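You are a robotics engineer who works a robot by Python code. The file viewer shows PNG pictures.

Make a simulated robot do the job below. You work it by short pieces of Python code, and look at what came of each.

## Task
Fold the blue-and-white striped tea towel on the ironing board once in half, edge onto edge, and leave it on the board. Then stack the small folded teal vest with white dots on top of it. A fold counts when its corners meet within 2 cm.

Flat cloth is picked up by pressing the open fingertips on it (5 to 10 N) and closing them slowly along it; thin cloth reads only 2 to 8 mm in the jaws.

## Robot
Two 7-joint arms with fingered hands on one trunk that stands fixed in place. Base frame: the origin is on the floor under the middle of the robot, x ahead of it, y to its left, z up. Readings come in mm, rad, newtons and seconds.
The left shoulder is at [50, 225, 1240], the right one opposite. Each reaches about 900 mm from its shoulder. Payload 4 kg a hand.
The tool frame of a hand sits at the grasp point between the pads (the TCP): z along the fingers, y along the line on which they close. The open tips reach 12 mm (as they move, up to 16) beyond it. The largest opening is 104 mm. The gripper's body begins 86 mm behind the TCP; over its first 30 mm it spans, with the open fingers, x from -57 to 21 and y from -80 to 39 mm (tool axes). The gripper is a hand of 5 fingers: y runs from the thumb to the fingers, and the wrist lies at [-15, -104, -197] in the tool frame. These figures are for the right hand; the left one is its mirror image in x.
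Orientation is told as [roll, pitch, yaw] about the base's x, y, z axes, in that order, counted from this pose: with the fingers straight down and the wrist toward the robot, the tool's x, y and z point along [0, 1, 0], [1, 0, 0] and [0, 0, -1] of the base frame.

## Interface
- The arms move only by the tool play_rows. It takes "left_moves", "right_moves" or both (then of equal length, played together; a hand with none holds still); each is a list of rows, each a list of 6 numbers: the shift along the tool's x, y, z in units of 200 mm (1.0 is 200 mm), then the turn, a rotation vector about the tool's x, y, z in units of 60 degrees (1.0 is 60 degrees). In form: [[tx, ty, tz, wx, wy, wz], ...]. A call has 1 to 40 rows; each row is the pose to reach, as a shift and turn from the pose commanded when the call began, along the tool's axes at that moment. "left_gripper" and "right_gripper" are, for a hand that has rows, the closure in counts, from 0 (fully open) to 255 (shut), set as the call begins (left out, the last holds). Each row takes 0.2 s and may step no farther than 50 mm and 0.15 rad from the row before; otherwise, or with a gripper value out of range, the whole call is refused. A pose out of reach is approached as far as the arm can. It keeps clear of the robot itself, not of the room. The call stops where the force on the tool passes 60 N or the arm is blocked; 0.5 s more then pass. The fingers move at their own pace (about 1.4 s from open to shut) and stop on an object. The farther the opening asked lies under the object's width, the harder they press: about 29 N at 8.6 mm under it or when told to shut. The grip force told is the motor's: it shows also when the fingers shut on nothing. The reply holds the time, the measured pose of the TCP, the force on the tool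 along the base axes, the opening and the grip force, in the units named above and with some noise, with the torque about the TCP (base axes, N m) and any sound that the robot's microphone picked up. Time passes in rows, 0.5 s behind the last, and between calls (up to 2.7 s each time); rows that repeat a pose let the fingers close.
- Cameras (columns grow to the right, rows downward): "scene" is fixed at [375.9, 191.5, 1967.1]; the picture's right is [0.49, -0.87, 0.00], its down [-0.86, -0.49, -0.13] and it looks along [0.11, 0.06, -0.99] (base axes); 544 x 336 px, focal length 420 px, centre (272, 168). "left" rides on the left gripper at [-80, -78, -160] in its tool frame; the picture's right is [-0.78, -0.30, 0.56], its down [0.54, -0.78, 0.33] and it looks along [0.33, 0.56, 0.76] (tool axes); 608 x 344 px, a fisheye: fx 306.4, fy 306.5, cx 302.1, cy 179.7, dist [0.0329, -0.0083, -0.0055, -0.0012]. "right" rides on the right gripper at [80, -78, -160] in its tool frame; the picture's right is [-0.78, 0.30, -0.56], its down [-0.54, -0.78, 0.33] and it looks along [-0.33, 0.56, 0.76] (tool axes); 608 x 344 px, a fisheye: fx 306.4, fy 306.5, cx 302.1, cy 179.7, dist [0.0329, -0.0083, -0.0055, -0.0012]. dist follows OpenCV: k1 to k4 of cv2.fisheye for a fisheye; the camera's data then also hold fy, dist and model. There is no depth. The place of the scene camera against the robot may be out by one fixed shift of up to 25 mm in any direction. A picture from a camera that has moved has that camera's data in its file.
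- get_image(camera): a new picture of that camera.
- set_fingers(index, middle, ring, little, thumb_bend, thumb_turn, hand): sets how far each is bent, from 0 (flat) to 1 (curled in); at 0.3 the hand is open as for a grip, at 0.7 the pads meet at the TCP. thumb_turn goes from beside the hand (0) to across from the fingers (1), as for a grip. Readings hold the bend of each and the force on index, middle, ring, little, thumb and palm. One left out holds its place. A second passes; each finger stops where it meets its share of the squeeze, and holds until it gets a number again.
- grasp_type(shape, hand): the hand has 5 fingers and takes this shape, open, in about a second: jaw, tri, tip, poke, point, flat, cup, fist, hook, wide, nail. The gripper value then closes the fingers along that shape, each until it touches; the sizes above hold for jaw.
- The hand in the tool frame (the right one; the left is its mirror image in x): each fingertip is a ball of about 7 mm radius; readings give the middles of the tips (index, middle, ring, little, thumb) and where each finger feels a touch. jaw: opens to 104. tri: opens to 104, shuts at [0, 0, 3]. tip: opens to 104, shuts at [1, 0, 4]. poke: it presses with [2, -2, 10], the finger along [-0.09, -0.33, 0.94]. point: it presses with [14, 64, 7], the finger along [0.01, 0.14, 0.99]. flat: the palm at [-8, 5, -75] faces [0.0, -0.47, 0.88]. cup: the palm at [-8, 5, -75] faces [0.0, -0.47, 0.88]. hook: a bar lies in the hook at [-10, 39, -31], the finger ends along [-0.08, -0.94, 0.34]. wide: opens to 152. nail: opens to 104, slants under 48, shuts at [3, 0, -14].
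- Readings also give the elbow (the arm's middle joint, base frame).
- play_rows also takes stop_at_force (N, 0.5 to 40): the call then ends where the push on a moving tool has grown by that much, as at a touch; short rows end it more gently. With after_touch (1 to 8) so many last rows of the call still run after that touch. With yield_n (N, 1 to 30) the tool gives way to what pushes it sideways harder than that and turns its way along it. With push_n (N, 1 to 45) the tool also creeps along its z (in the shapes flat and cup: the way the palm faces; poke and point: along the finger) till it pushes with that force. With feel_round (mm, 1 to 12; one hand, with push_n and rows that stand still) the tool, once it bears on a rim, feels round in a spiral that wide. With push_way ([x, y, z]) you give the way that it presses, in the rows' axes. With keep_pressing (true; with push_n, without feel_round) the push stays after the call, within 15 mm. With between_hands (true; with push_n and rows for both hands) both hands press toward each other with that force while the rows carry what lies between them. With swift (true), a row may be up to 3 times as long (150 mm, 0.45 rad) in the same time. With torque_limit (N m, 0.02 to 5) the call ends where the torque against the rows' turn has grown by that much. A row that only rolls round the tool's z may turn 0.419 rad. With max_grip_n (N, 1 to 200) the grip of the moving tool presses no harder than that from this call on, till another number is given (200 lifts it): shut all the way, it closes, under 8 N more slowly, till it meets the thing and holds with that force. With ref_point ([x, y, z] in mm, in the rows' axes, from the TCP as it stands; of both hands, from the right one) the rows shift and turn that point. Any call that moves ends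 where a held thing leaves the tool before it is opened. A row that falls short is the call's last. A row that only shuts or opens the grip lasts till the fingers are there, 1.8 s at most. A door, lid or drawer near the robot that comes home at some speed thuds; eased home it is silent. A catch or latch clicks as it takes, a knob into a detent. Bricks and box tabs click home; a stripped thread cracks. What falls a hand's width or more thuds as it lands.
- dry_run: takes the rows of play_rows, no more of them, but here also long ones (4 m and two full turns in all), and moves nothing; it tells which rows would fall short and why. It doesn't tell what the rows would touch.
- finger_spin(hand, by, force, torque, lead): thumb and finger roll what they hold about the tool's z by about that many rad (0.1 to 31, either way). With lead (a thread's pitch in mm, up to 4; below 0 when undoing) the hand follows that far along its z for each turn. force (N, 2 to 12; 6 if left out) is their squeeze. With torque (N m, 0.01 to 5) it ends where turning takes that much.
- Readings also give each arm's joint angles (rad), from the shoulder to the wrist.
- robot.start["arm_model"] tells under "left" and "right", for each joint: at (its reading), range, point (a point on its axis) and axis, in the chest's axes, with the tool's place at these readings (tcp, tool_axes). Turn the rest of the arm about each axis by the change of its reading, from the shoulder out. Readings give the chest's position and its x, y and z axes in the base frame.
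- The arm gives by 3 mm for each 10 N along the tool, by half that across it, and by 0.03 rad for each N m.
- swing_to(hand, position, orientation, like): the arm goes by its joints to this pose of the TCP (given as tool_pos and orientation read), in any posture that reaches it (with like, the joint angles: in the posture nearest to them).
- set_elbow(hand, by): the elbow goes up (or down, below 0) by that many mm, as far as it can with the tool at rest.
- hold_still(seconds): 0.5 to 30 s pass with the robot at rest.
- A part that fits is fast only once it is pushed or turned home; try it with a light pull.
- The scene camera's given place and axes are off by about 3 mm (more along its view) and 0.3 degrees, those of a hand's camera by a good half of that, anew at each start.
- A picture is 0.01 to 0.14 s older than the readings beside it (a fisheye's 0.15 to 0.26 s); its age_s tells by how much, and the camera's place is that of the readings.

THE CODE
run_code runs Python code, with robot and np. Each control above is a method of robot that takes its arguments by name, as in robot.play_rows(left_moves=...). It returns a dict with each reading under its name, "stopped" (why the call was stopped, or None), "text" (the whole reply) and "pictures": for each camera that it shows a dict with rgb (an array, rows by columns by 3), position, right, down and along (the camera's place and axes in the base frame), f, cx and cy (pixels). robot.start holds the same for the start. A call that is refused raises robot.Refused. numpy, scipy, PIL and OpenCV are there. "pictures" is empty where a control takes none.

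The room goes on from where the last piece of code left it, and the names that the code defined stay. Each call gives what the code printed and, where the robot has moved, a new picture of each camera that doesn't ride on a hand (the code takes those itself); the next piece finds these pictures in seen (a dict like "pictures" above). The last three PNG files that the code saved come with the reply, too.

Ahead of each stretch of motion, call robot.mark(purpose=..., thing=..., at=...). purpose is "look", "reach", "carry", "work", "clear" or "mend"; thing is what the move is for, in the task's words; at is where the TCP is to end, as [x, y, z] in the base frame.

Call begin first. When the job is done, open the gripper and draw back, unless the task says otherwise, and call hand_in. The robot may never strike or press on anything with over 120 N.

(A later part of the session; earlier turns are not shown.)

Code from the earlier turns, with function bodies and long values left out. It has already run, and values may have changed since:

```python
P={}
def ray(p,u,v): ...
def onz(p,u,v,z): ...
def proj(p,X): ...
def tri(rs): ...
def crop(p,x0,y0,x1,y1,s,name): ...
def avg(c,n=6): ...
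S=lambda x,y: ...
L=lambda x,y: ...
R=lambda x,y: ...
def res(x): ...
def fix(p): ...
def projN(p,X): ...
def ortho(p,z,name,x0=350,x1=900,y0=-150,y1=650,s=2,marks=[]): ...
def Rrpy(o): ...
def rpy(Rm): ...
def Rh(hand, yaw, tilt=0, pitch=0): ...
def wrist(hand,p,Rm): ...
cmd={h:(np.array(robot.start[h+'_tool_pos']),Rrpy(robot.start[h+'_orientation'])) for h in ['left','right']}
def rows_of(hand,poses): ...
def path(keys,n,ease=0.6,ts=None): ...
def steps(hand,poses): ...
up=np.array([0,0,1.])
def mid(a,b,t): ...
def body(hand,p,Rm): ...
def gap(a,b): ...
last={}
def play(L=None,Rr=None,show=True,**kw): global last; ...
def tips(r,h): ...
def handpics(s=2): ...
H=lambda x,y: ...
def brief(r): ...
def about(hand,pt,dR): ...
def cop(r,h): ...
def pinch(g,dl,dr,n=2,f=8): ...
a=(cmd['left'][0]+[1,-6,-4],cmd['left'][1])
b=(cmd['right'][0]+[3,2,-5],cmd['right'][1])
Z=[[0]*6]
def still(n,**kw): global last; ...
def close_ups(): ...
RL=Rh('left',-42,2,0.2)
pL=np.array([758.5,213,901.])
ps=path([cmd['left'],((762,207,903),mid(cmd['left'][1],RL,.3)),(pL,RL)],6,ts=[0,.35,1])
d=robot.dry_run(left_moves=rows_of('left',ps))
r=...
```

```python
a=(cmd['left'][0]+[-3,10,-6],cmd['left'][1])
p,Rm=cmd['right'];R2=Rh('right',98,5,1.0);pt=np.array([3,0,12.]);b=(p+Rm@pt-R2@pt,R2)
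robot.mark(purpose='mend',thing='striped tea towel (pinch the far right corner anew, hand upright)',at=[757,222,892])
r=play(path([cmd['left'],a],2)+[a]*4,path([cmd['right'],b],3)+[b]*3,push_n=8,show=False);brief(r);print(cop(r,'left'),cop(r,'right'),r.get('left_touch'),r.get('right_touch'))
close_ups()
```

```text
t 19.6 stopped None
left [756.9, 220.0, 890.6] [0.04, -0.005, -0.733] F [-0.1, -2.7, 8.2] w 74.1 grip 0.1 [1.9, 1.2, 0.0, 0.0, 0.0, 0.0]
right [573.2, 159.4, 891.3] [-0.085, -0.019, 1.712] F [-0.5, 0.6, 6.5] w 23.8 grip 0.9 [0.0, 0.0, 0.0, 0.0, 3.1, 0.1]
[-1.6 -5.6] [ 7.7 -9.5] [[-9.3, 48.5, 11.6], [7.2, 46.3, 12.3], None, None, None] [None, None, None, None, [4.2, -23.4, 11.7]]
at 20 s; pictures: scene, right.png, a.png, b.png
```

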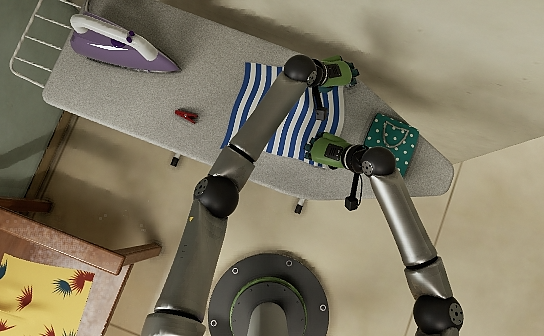

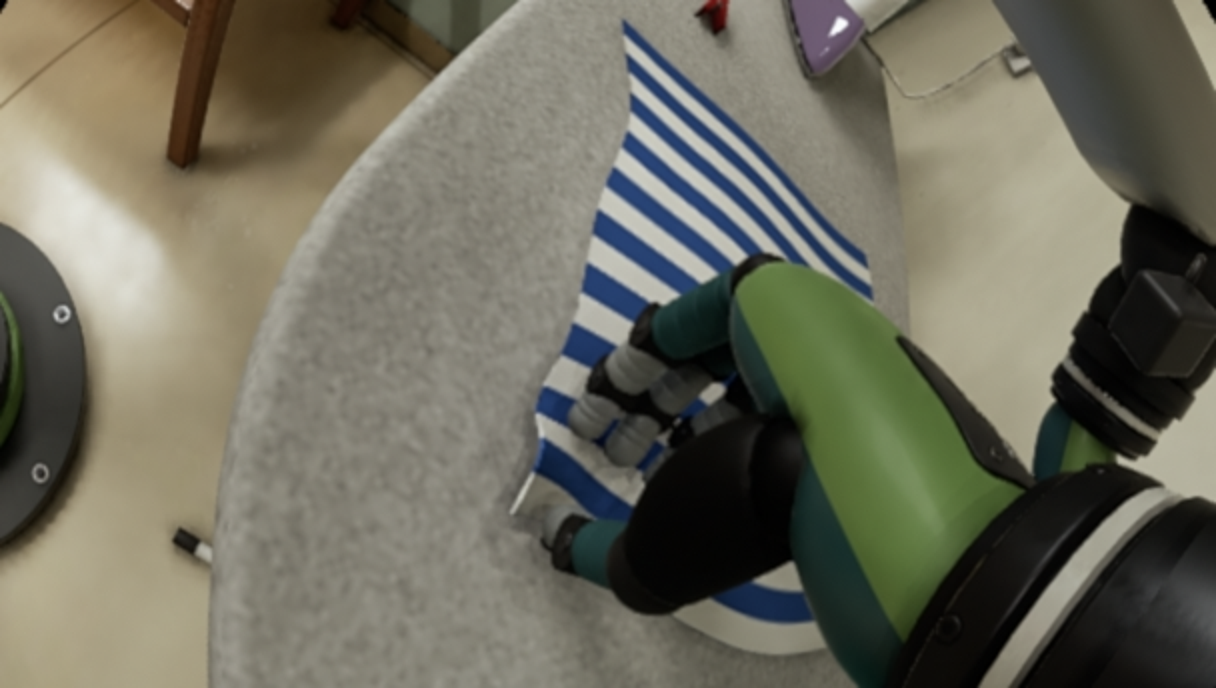

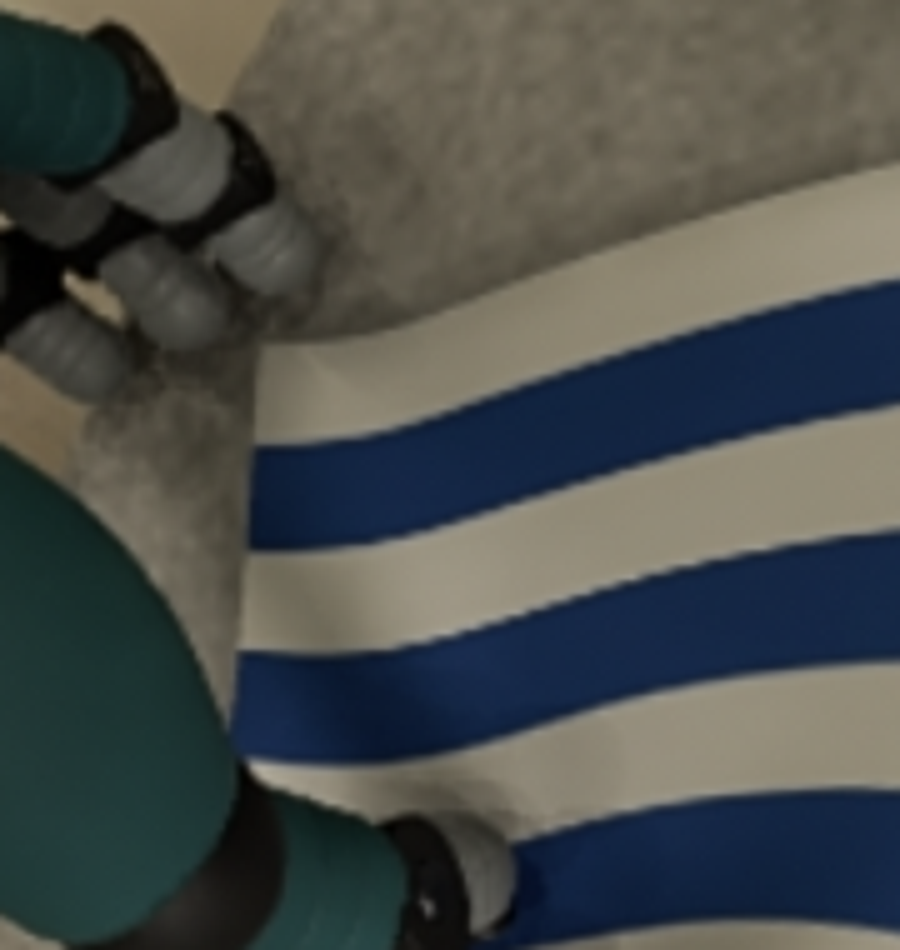

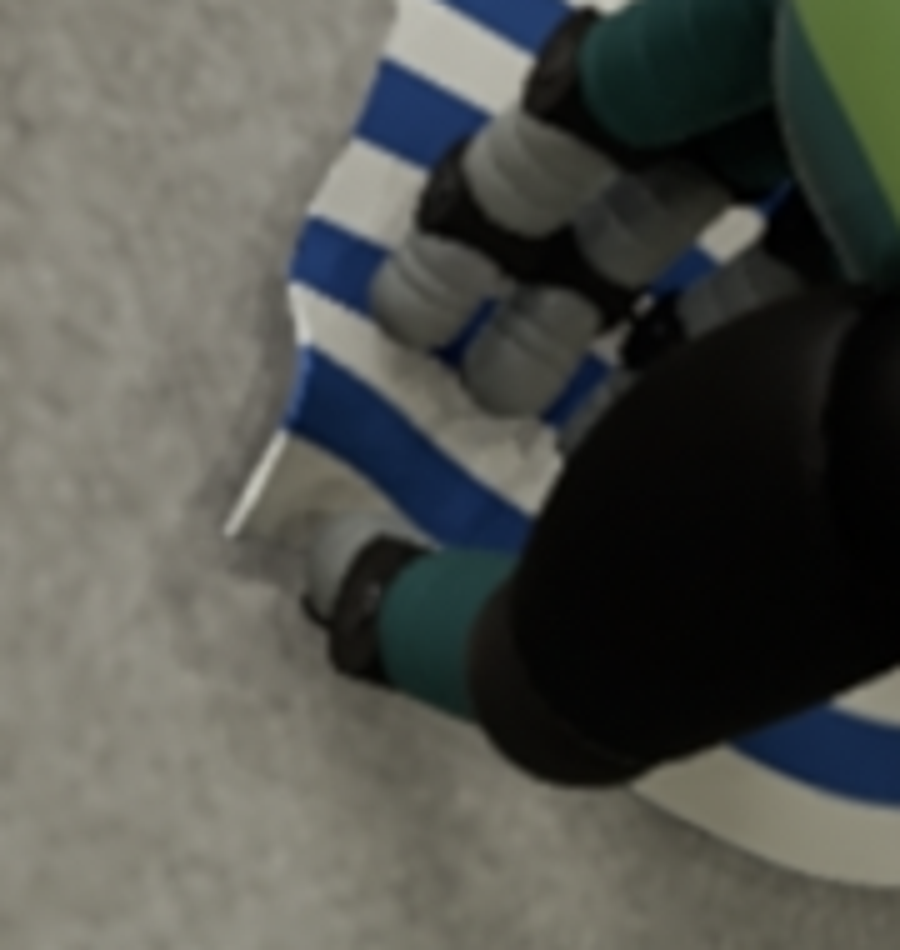

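```python
robot.mark(purpose='reach',thing='striped tea towel (pinch the right corners)',at=[757,220,891])
r=still(10,push_n=8,left_gripper=255,right_gripper=255,max_grip_n=7)
close_ups()
```

```text
t 22.7 stopped None
left [756.8, 220.2, 891.1] [0.04, -0.009, -0.734] F [1.2, -0.9, 8.2] w 33.8 grip 0.1 [6.4, 0.0, 0.1, 0.1, 0.0, 0.0]
right [571.6, 159.8, 891.9] [-0.085, -0.024, 1.713] F [-2.3, 2.3, 9.0] w 9.1 grip 7.7 [0.0, 0.1, 0.1, 0.0, 0.1, 0.0]
[-12.7  13.2] [5.1 3.9] [[-9.7, 30.4, 12.3], None, None, None, None] None
at 23 s; pictures: scene, right.png, a.png, b.png
```

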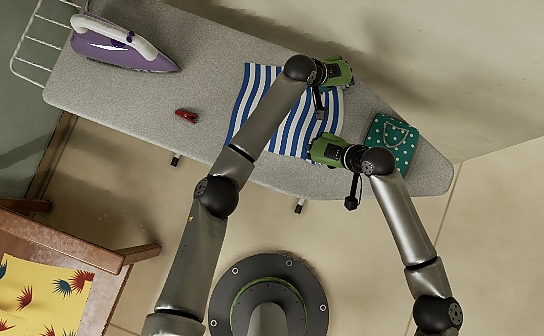

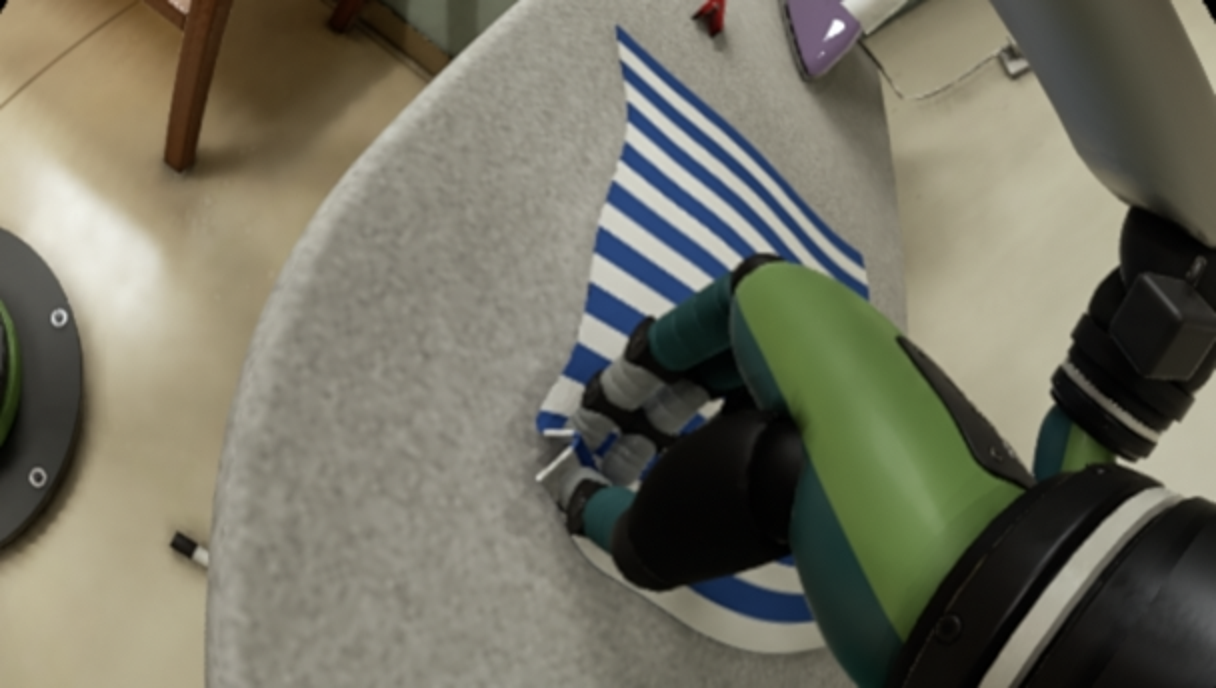

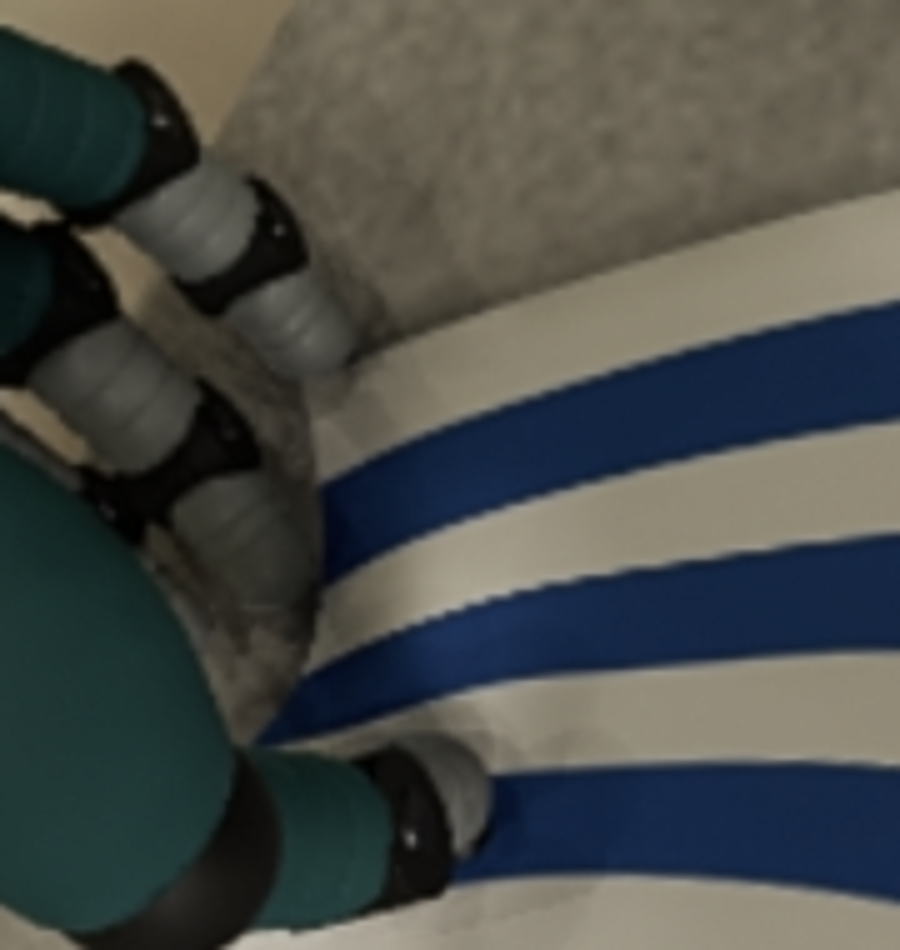

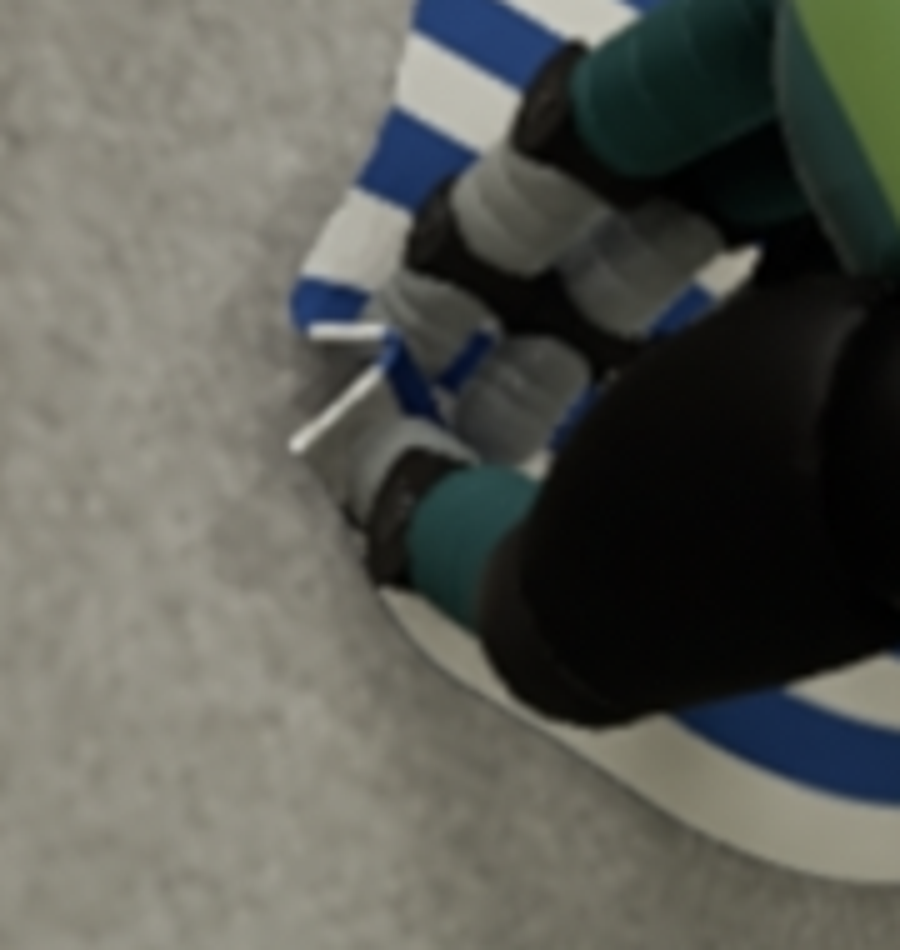

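```python
print(last['left_bend'],last['left_fingertips']);print(last['right_bend'],last['right_fingertips'])
r=robot.get_image(camera='left');print(r['text'],[k for k in r])
```

```text
[0.53, 0.71, 0.72, 0.44, 0.55, 1.0] [[-6.6, 29.5, 4.5], [10.6, 4.2, 3.7], [26.8, -0.3, -0.5], [42.8, 42.5, -12.0], [0.3, -36.2, 3.7]]
[0.65, 0.7, 0.7, 0.71, 0.67, 1.0] [[5.5, 12.8, 4.0], [-11.7, 7.3, 3.3], [-26.9, 4.8, 0.7], [-41.4, 7.2, -12.2], [-0.3, -7.2, 0.9]]
taken ['stopped', 'text', 'taken', 'pictures']
at 23 s; pictures: none, as the robot has not moved
```

```python
r=robot.play_rows(left_moves=Z*7,push_n=6,left_gripper=255,max_grip_n=15);last=r
cmd['left']=(np.array(r['left_tool_pos']),Rrpy(r['left_orientation']))
brief(r);print(r['left_bend'],r['left_fingertips'],r.get('left_touch'))
close_ups()
```

```text
t 24.9 stopped None
left [756.5, 220.3, 891.6] [0.035, -0.006, -0.731] F [0.9, -2.1, 5.7] w 17.7 grip 0.1 [4.8, 0.1, 0.0, 0.1, 0.0, 0.0]
right [571.6, 160.0, 891.9] [-0.085, -0.024, 1.713] F [-1.0, 1.5, 9.0] w 8.7 grip 7.4 [0.1, 0.0, 0.0, 0.1, 0.0, 0.1]
[0.67, 0.72, 0.72, 0.44, 0.55, 1.0] [[-6.8, 10.4, 3.7], [11.7, -0.6, 3.5], [26.8, -0.3, -0.5], [42.8, 42.5, -12.0], [0.2, -33.9, 2.6]] [[-9.7, 10.5, 12.2], None, None, None, None]
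at 25 s; pictures: scene, right.png, a.png, b.png
```

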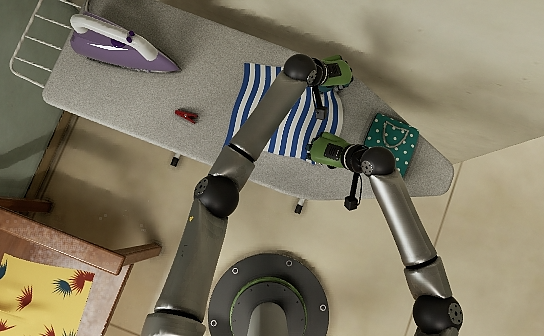

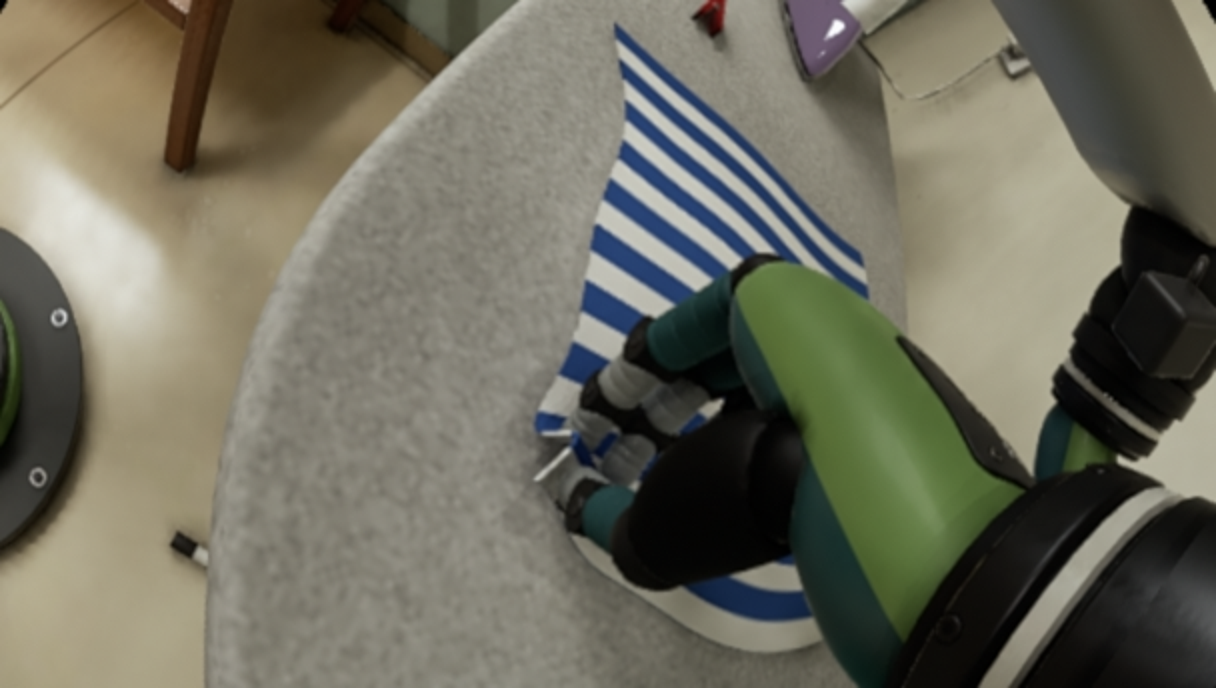

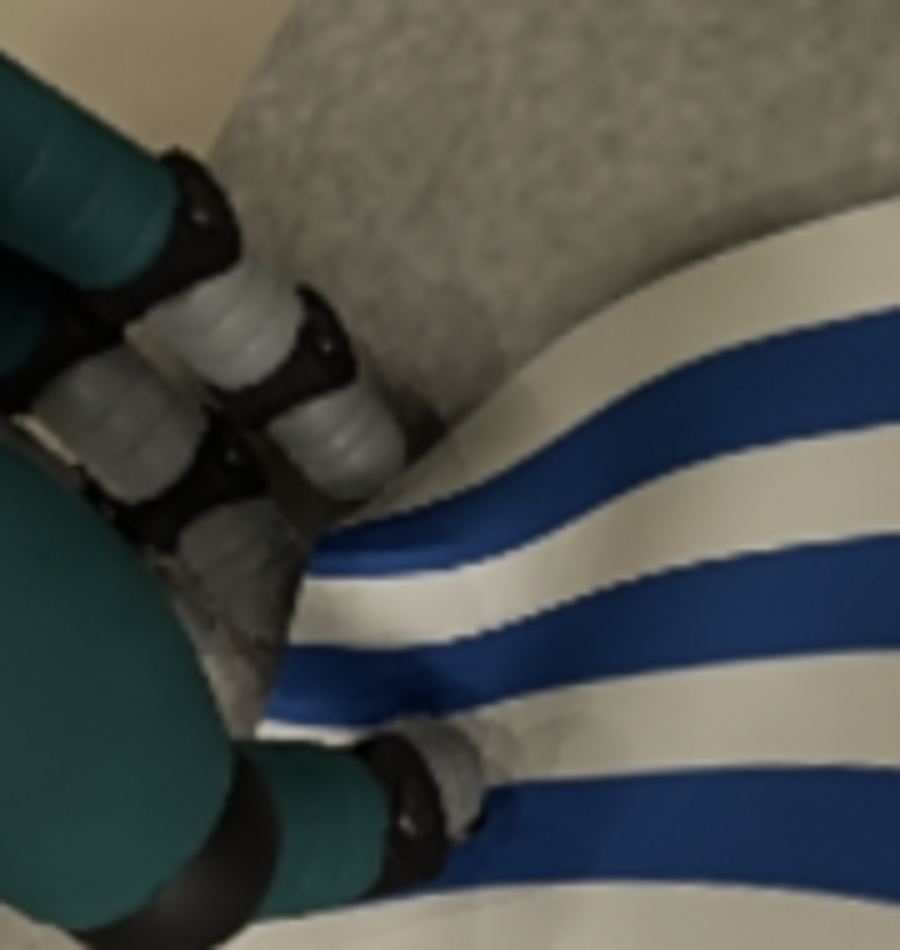

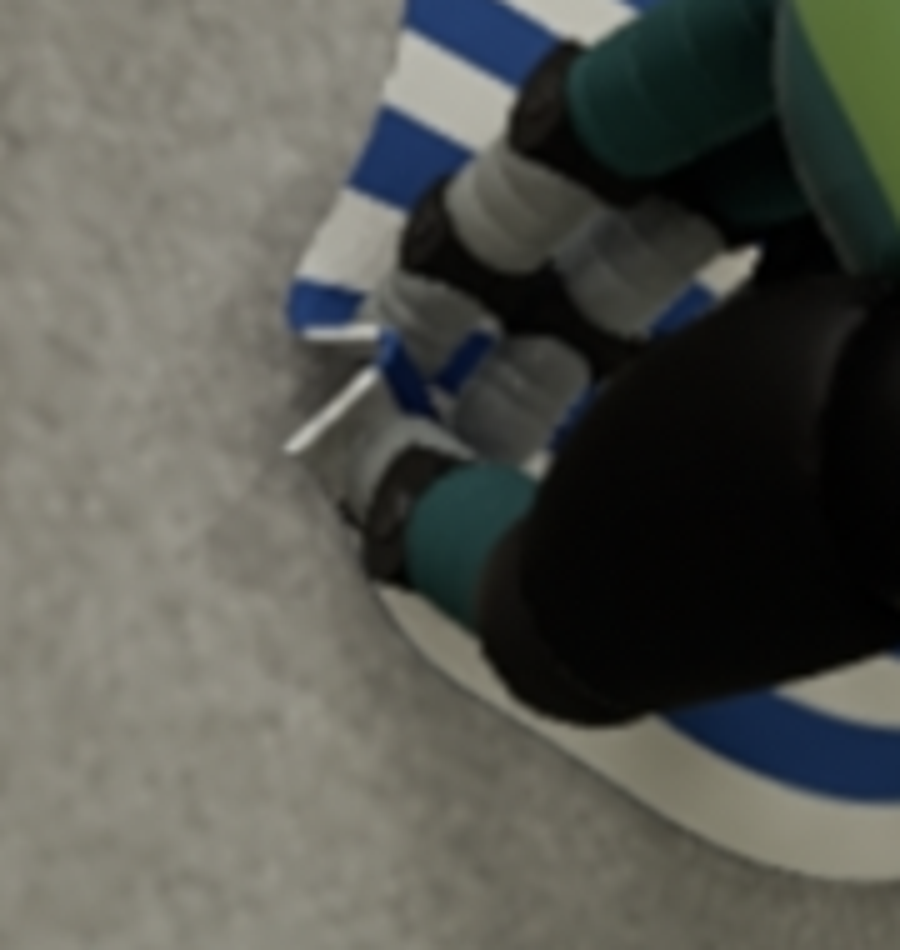

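```python
r=robot.play_rows(left_moves=Z*6,push_n=5,left_gripper=255,max_grip_n=200);last=r
cmd['left']=(np.array(r['left_tool_pos']),Rrpy(r['left_orientation']))
brief(r);print(r['left_bend'],r['left_fingertips'],r.get('left_touch'))
close_ups()
```

```text
t 26.3 stopped None
left [756.0, 224.2, 890.5] [0.035, 0.003, -0.733] F [-1.2, 1.6, 3.5] w 0.0 grip 28.4 [0.0, 0.0, 0.1, 0.0, 0.4, 0.0]
right [571.8, 160.0, 891.9] [-0.085, -0.024, 1.713] F [-0.7, 2.1, 8.6] w 8.6 grip 6.6 [0.1, 0.0, 0.1, 0.1, 0.0, 0.0]
[0.72, 0.74, 0.72, 0.47, 0.62, 1.0] [[-6.2, -3.6, 2.2], [9.9, -6.2, 1.0], [26.8, -0.3, -0.5], [43.7, 37.9, -12.0], [1.3, -16.6, 2.0]] [None, None, None, None, [-2.8, -19.1, 10.7]]
at 26 s; pictures: scene, right.png, a.png, b.png
```

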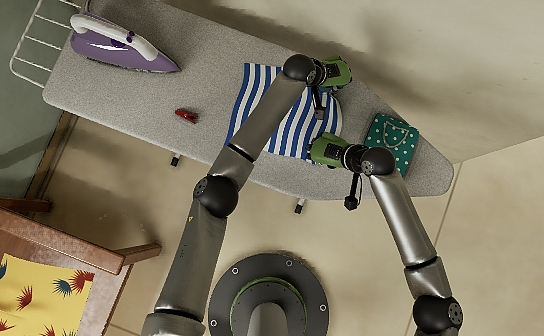

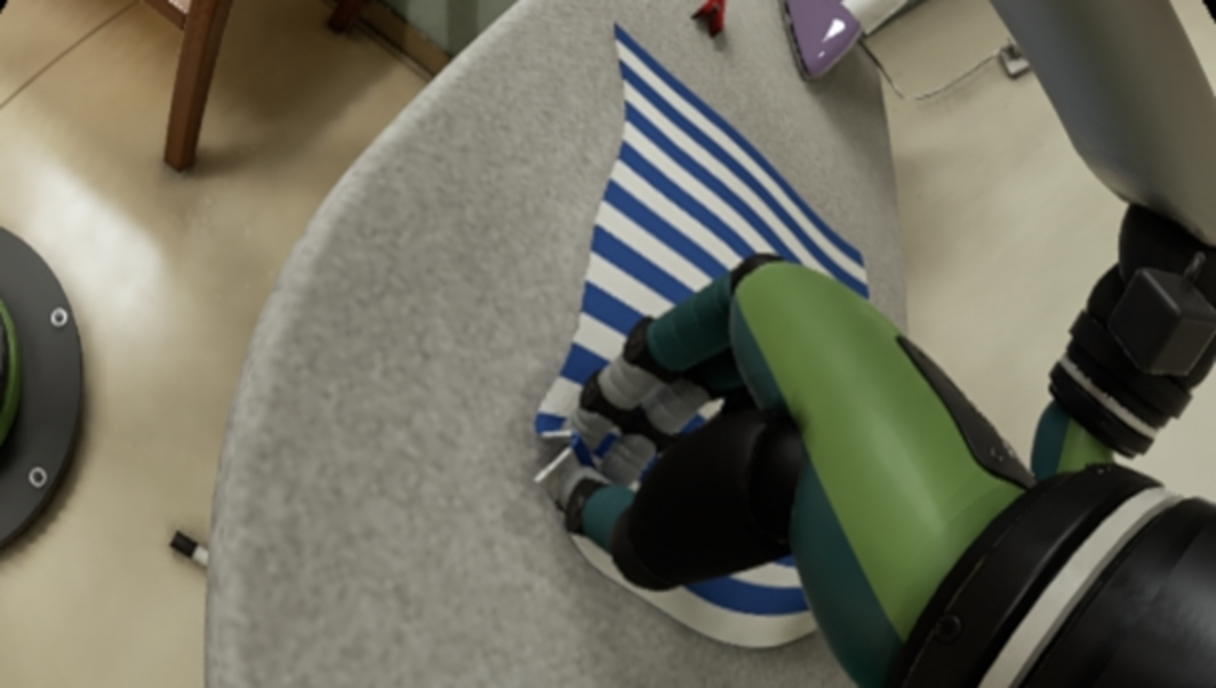

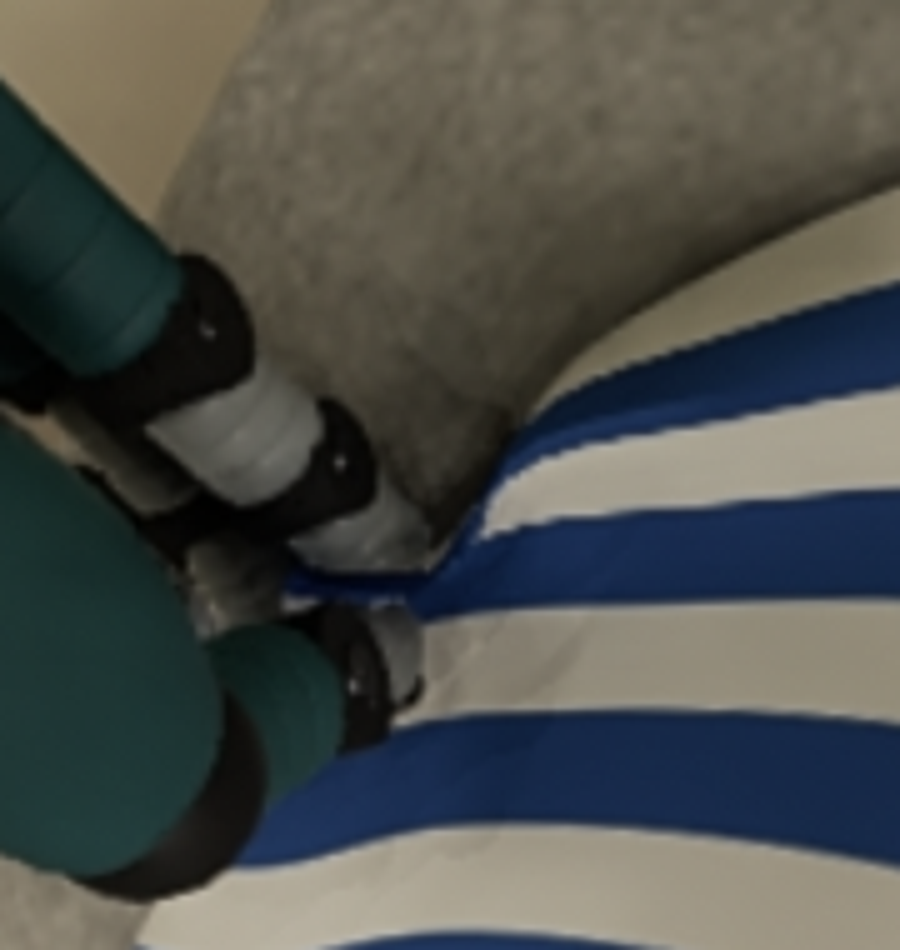

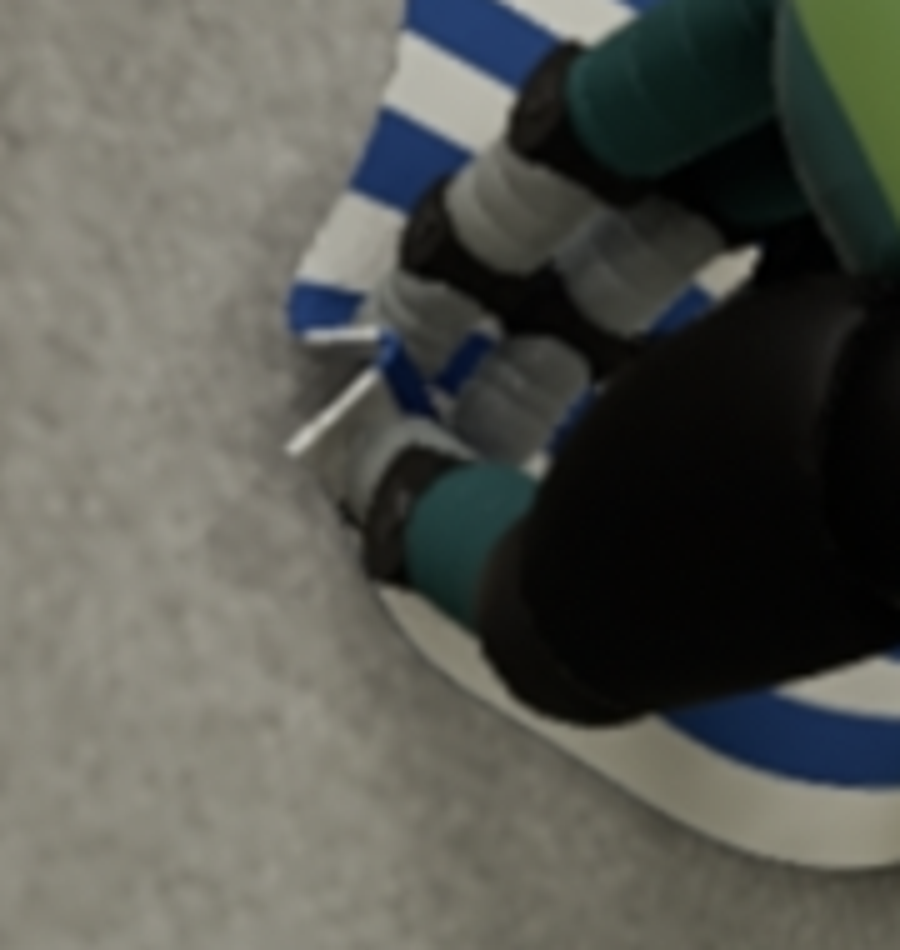

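```python
a=(cmd['left'][0]+[4,-10,32],Rh('left',-46,5,0));b=(cmd['right'][0]+[-4,-12,31],Rh('right',98,7,1))
robot.mark(purpose='work',thing='striped tea towel (lift the right edge, draw it into reach)',at=list(a[0]))
r=play(path([cmd['left'],a],4),path([cmd['right'],b],4),left_gripper=255,right_gripper=255,max_grip_n=12,show=False);brief(r)
print(r['left_fingertips'],r['right_fingertips'])
handpics()
P['scene']=fix(avg('scene',4));ortho(P['scene'],881,'a.png',x0=420,x1=850,y0=0,y1=520,s=2)
```

```text
t 27.6 stopped None
left [759.0, 213.3, 918.8] [0.088, -0.002, -0.803] F [-0.5, 1.0, -0.2] w 0.6 grip 12.3 [0.1, 0.0, 0.0, 0.0, 0.0, 0.0]
right [568.3, 146.0, 919.1] [-0.118, -0.007, 1.714] F [0.5, 0.8, -0.4] w 3.9 grip 4.8 [0.0, 0.0, 0.0, 0.0, 0.0, 0.0]
[[-7.5, -4.0, 2.2], [10.4, -4.1, 1.9], [26.8, -0.3, -0.5], [42.0, 40.9, -12.2], [1.3, -16.6, 2.0]] [[6.3, 9.2, 3.3], [-10.5, 4.9, 2.3], [-26.7, 3.5, 0.9], [-41.9, 4.7, -12.5], [1.0, -5.6, 1.9]]
at 32 s; pictures: scene, left.png, right.png, a.png
```

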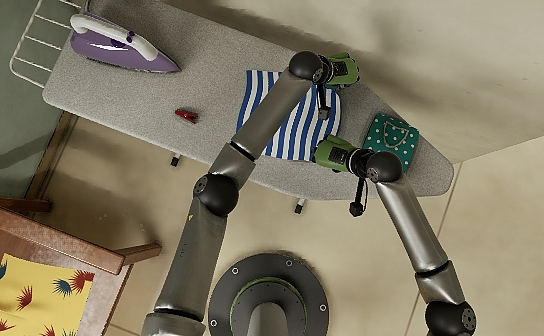

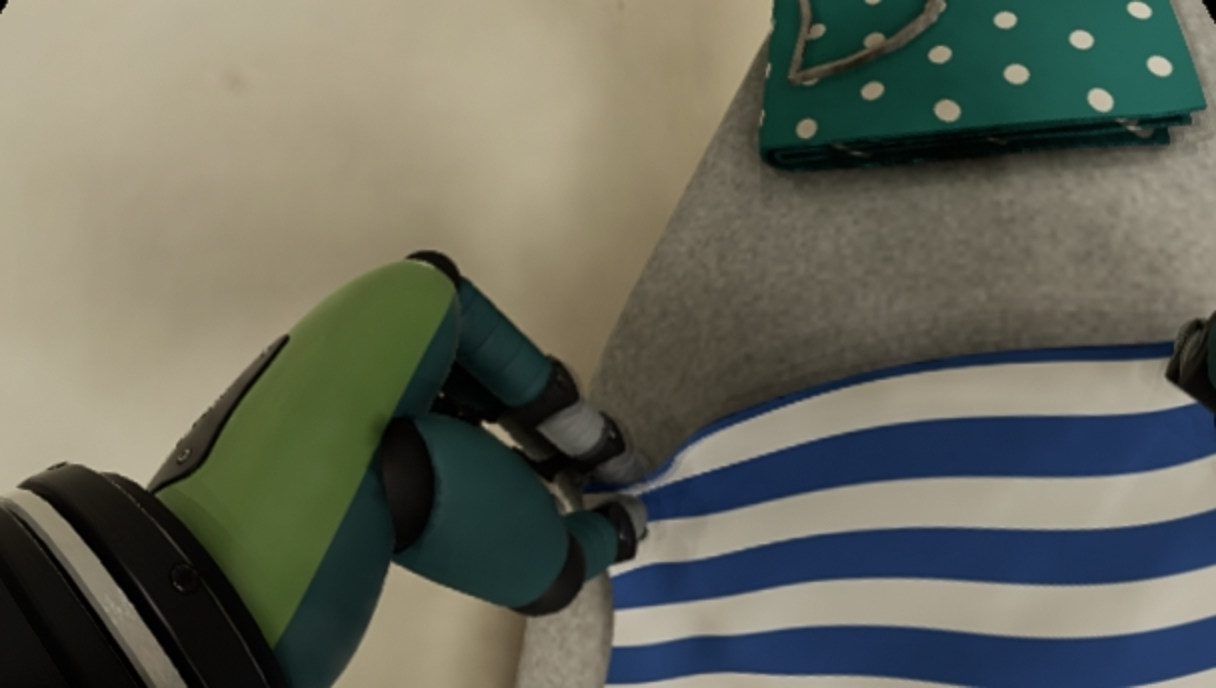

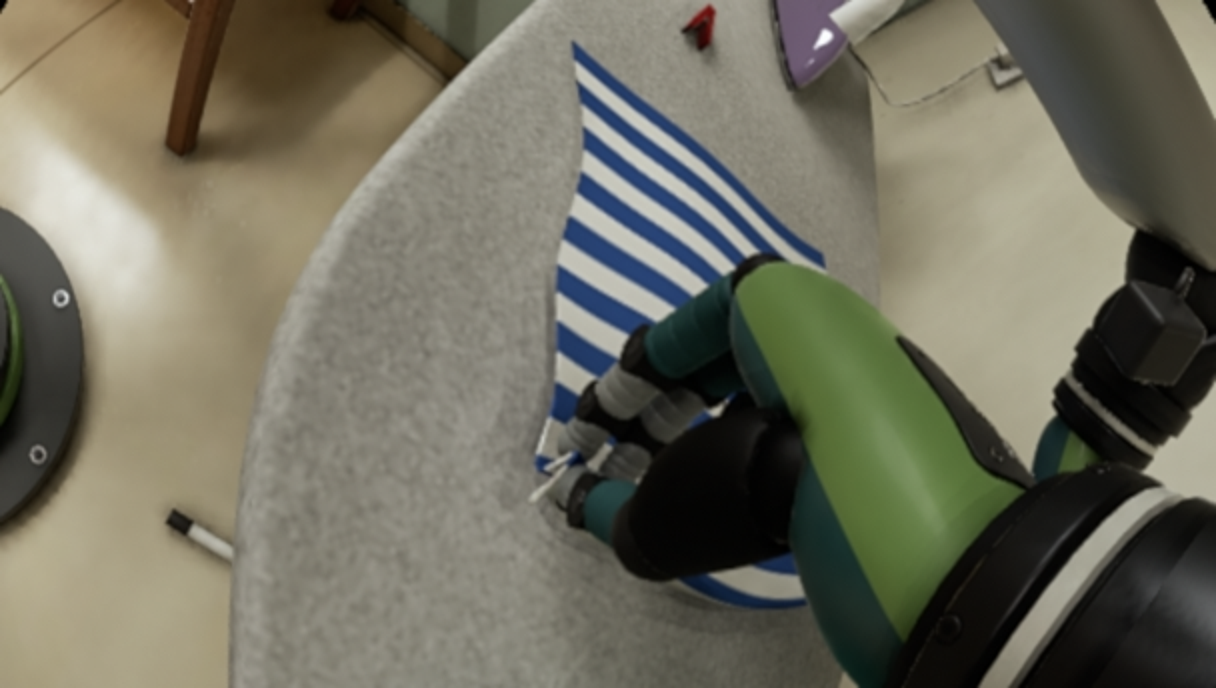

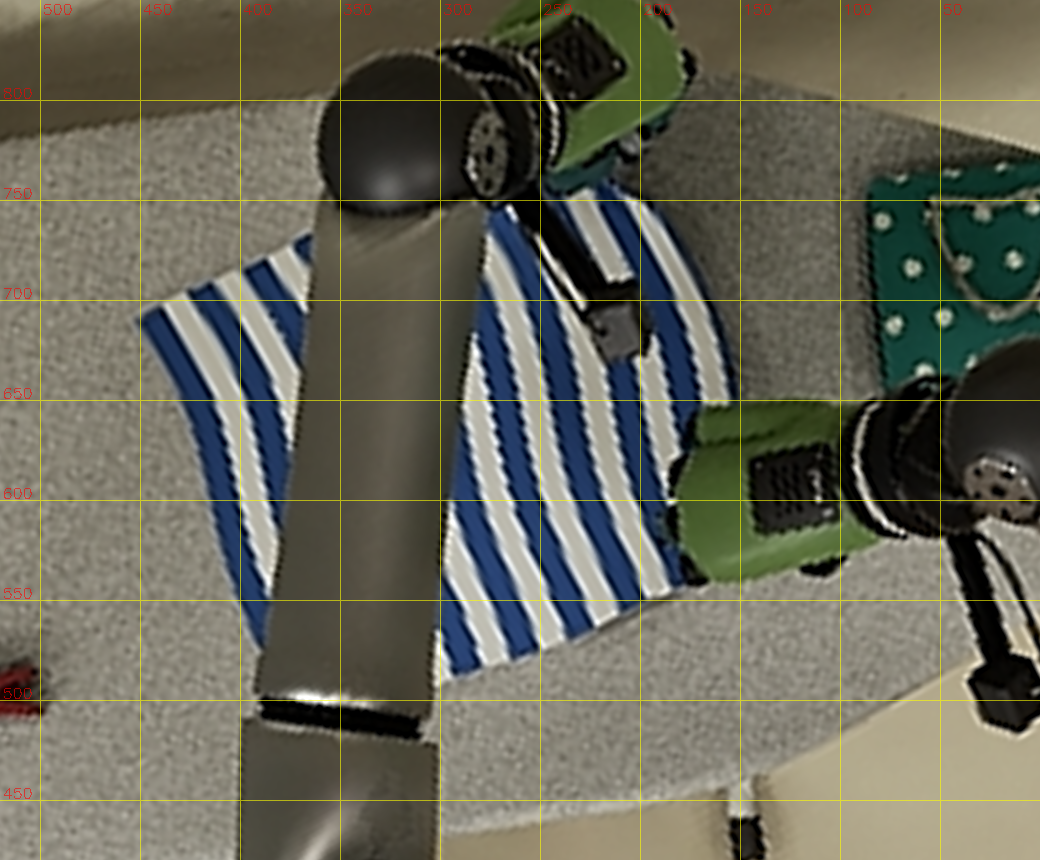

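```python
print('NL',onz(P['right'],*H(573,41),881))
ortho(P['right'],881,'b.png',x0=400,x1=800,y0=100,y1=520,s=2)
r=robot.get_image(camera='right');
print(cmd)
```

```text
NL [456.58077915 364.46943416 881.        ]
{'left': (array([760. , 214.2, 922.5]), array([[ 0.7166025 ,  0.69465837,  0.06269459],
       [ 0.69201499, -0.7193398 ,  0.06054347],
       [ 0.08715574,  0.        , -0.9961947 ]])), 'right': (array([567.6, 147.8, 922.9]), array([[-0.98288676, -0.14125812,  0.11823603],
       [-0.13813573,  0.98982124,  0.03424091],
       [-0.12186934,  0.01732232, -0.99239498]]))}
at 33 s; pictures: b.png
```

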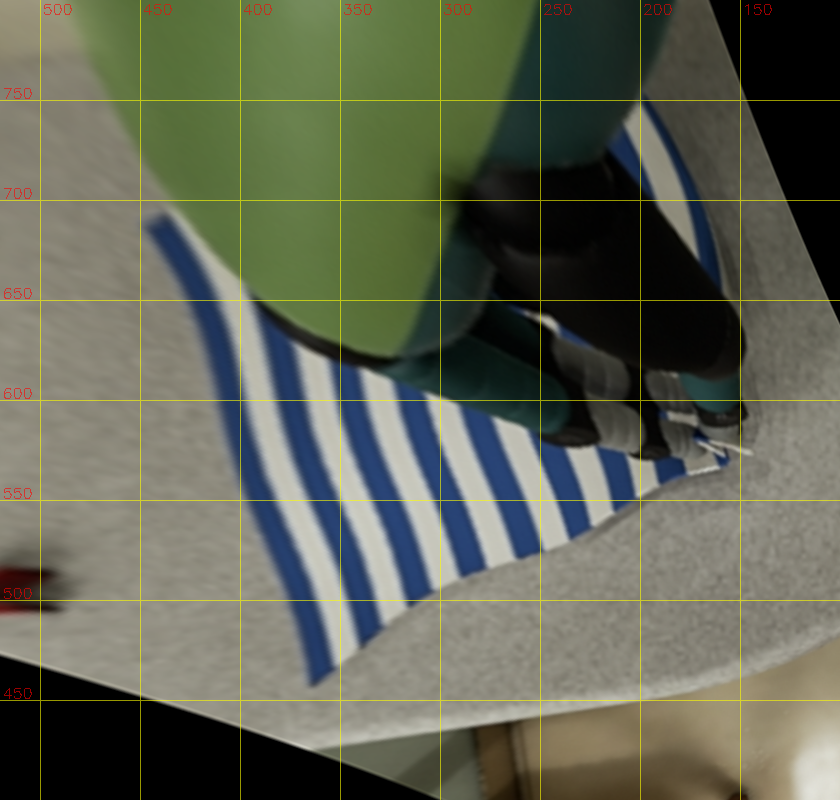

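```python
def TL(p,Rm): return (np.array(p,float)-Rm@np.array([0,-10,2]),Rm)   # pose from left pinch point
def TR(p,Rm): return (np.array(p,float)-Rm@np.array([0,1,2]),Rm)
M_L=TL((757,166,962),Rh('left',-54,10,0));M_R=TR((562,116,962),Rh('right',100,9,0))
s1L=path([cmd['left'],M_L],6);s1R=path([cmd['right'],M_R],6)
for yl,tl,pl_,pr in [(-76,16,15,-12),(-80,20,20,-15),(-70,14,25,-10)]:
    E_L=TL((722,342,896),Rh('left',yl,tl,pl_));E_R=TR((512,290,896),Rh('right',100,10,pr))
    s2L=path([M_L,TL((738,258,968),mid(M_L[1],E_L[1],.55)),E_L],10);s2R=path([M_R,TR((537,208,968),mid(M_R[1],E_R[1],.55)),E_R],10)
    d=robot.dry_run(left_moves=rows_of('left',s1L+s2L),right_moves=rows_of('right',s1R+s2R))
    print(yl,tl,pl_,pr,wrist('left',*E_L),d['text'].split('left fingertips')[0],[gap(a,b) for a,b in zip(s1L+s2L,s1R+s2R)])
```

```text
-76 16 15 -12 (array([ 657.,  472., 1062.]), 679) right hand would fall short: row 16 (row 16: the arm would meet the robot's body; short by 9.0 mm and 0.0 rad; no clear posture reaches the last pose from here; it does with the tool turned by [0.262, 0.052, 0.052] rad about the base axes)
 [36, 34, 31, 28, 26, 24, 25, 26, 28, 31, 36, 42, 48, 54, 59, 63]
-80 20 20 -15 (array([ 657.,  489., 1047.]), 689) left hand would fall short: row 16 (row 16: the arm is stretched; short by 12.0 mm and 0.035 rad; no clear posture reaches the last pose from here; it does with the tool turned by [0.367, -0.297, 0.244] rad about the base axes)
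right hand would fall short: row 15, 16 (row 15: the arm would meet the robot's body; short by 5.0 mm and 0.0 rad; no clear posture reaches the last pose from here; it does with the tool turned by [0.209, -0.14, 0.087] rad about the base axes)
 [36, 34, 31, 28, 26, 24, 24, 25, 27, 31, 39, 47, 55, 64, 71, 75]
-70 14 25 -10 (array([ 646.,  494., 1036.]), 685) left hand would fall short: row 16 (row 16: joint 4 at its end (1 is at the shoulder); short by 6.0 mm and 0.017 rad; no clear posture reaches the last pose from here; it does with the tool turned by [0.419, -0.209, 0.244] rad about the base axes)
 [36, 34, 31, 28, 26, 24, 25, 26, 27, 31, 37, 44, 51, 58, 64, 68]
at 33 s; pictures: scene
```

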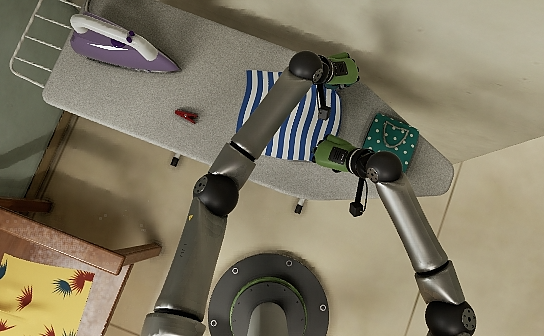

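```python
M_L=TL((752,152,962),Rh('left',-56,11,0));M_R=TR((558,103,962),Rh('right',100,11,0))
s1L=path([cmd['left'],M_L],7);s1R=path([cmd['right'],M_R],7)
E_L=TL((714,330,896),Rh('left',-72,17,15));E_R=TR((508,278,896),Rh('right',100,10,-10))
s2L=path([M_L,TL((732,245,968),mid(M_L[1],E_L[1],.55)),E_L],10);s2R=path([M_R,TR((533,195,968),mid(M_R[1],E_R[1],.55)),E_R],10)
d=robot.dry_run(left_moves=rows_of('left',s1L+s2L),right_moves=rows_of('right',s1R+s2R))
print(wrist('left',*E_L),d['text'].split('left fingertips')[0],[gap(a,b) for a,b in zip(s1L+s2L,s1R+s2R)])
if 'every row' in d['text']:
    robot.mark(purpose='work',thing='striped tea towel (lift the right edge, draw it into reach)',at=list(M_L[0]))
    r=play(s1L,s1R,show=False);brief(r)
    handpics()
    P['scene']=fix(avg('scene',4));ortho(P['scene'],881,'a.png',x0=420,x1=850,y0=0,y1=520,s=2)
```

```text
(array([ 637.,  455., 1061.]), 655) every row is in reach
 [37, 34, 32, 29, 27, 25, 24, 24, 25, 25, 27, 30, 34, 39, 43, 47, 50]
t 34.8 stopped None
left [755.7, 142.7, 960.1] [0.192, -0.001, -0.977] F [0.1, 0.4, 0.2] w 1.8 grip 12.4 [0.0, 0.0, 0.0, 0.0, 0.0, 0.1]
right [557.9, 99.7, 958.6] [-0.19, 0.009, 1.744] F [0.4, -0.5, 0.2] w 2.0 grip 5.2 [0.0, 0.1, 0.0, 0.0, 0.1, 0.1]
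at 35 s; pictures: scene, left.png, right.png, a.png
```

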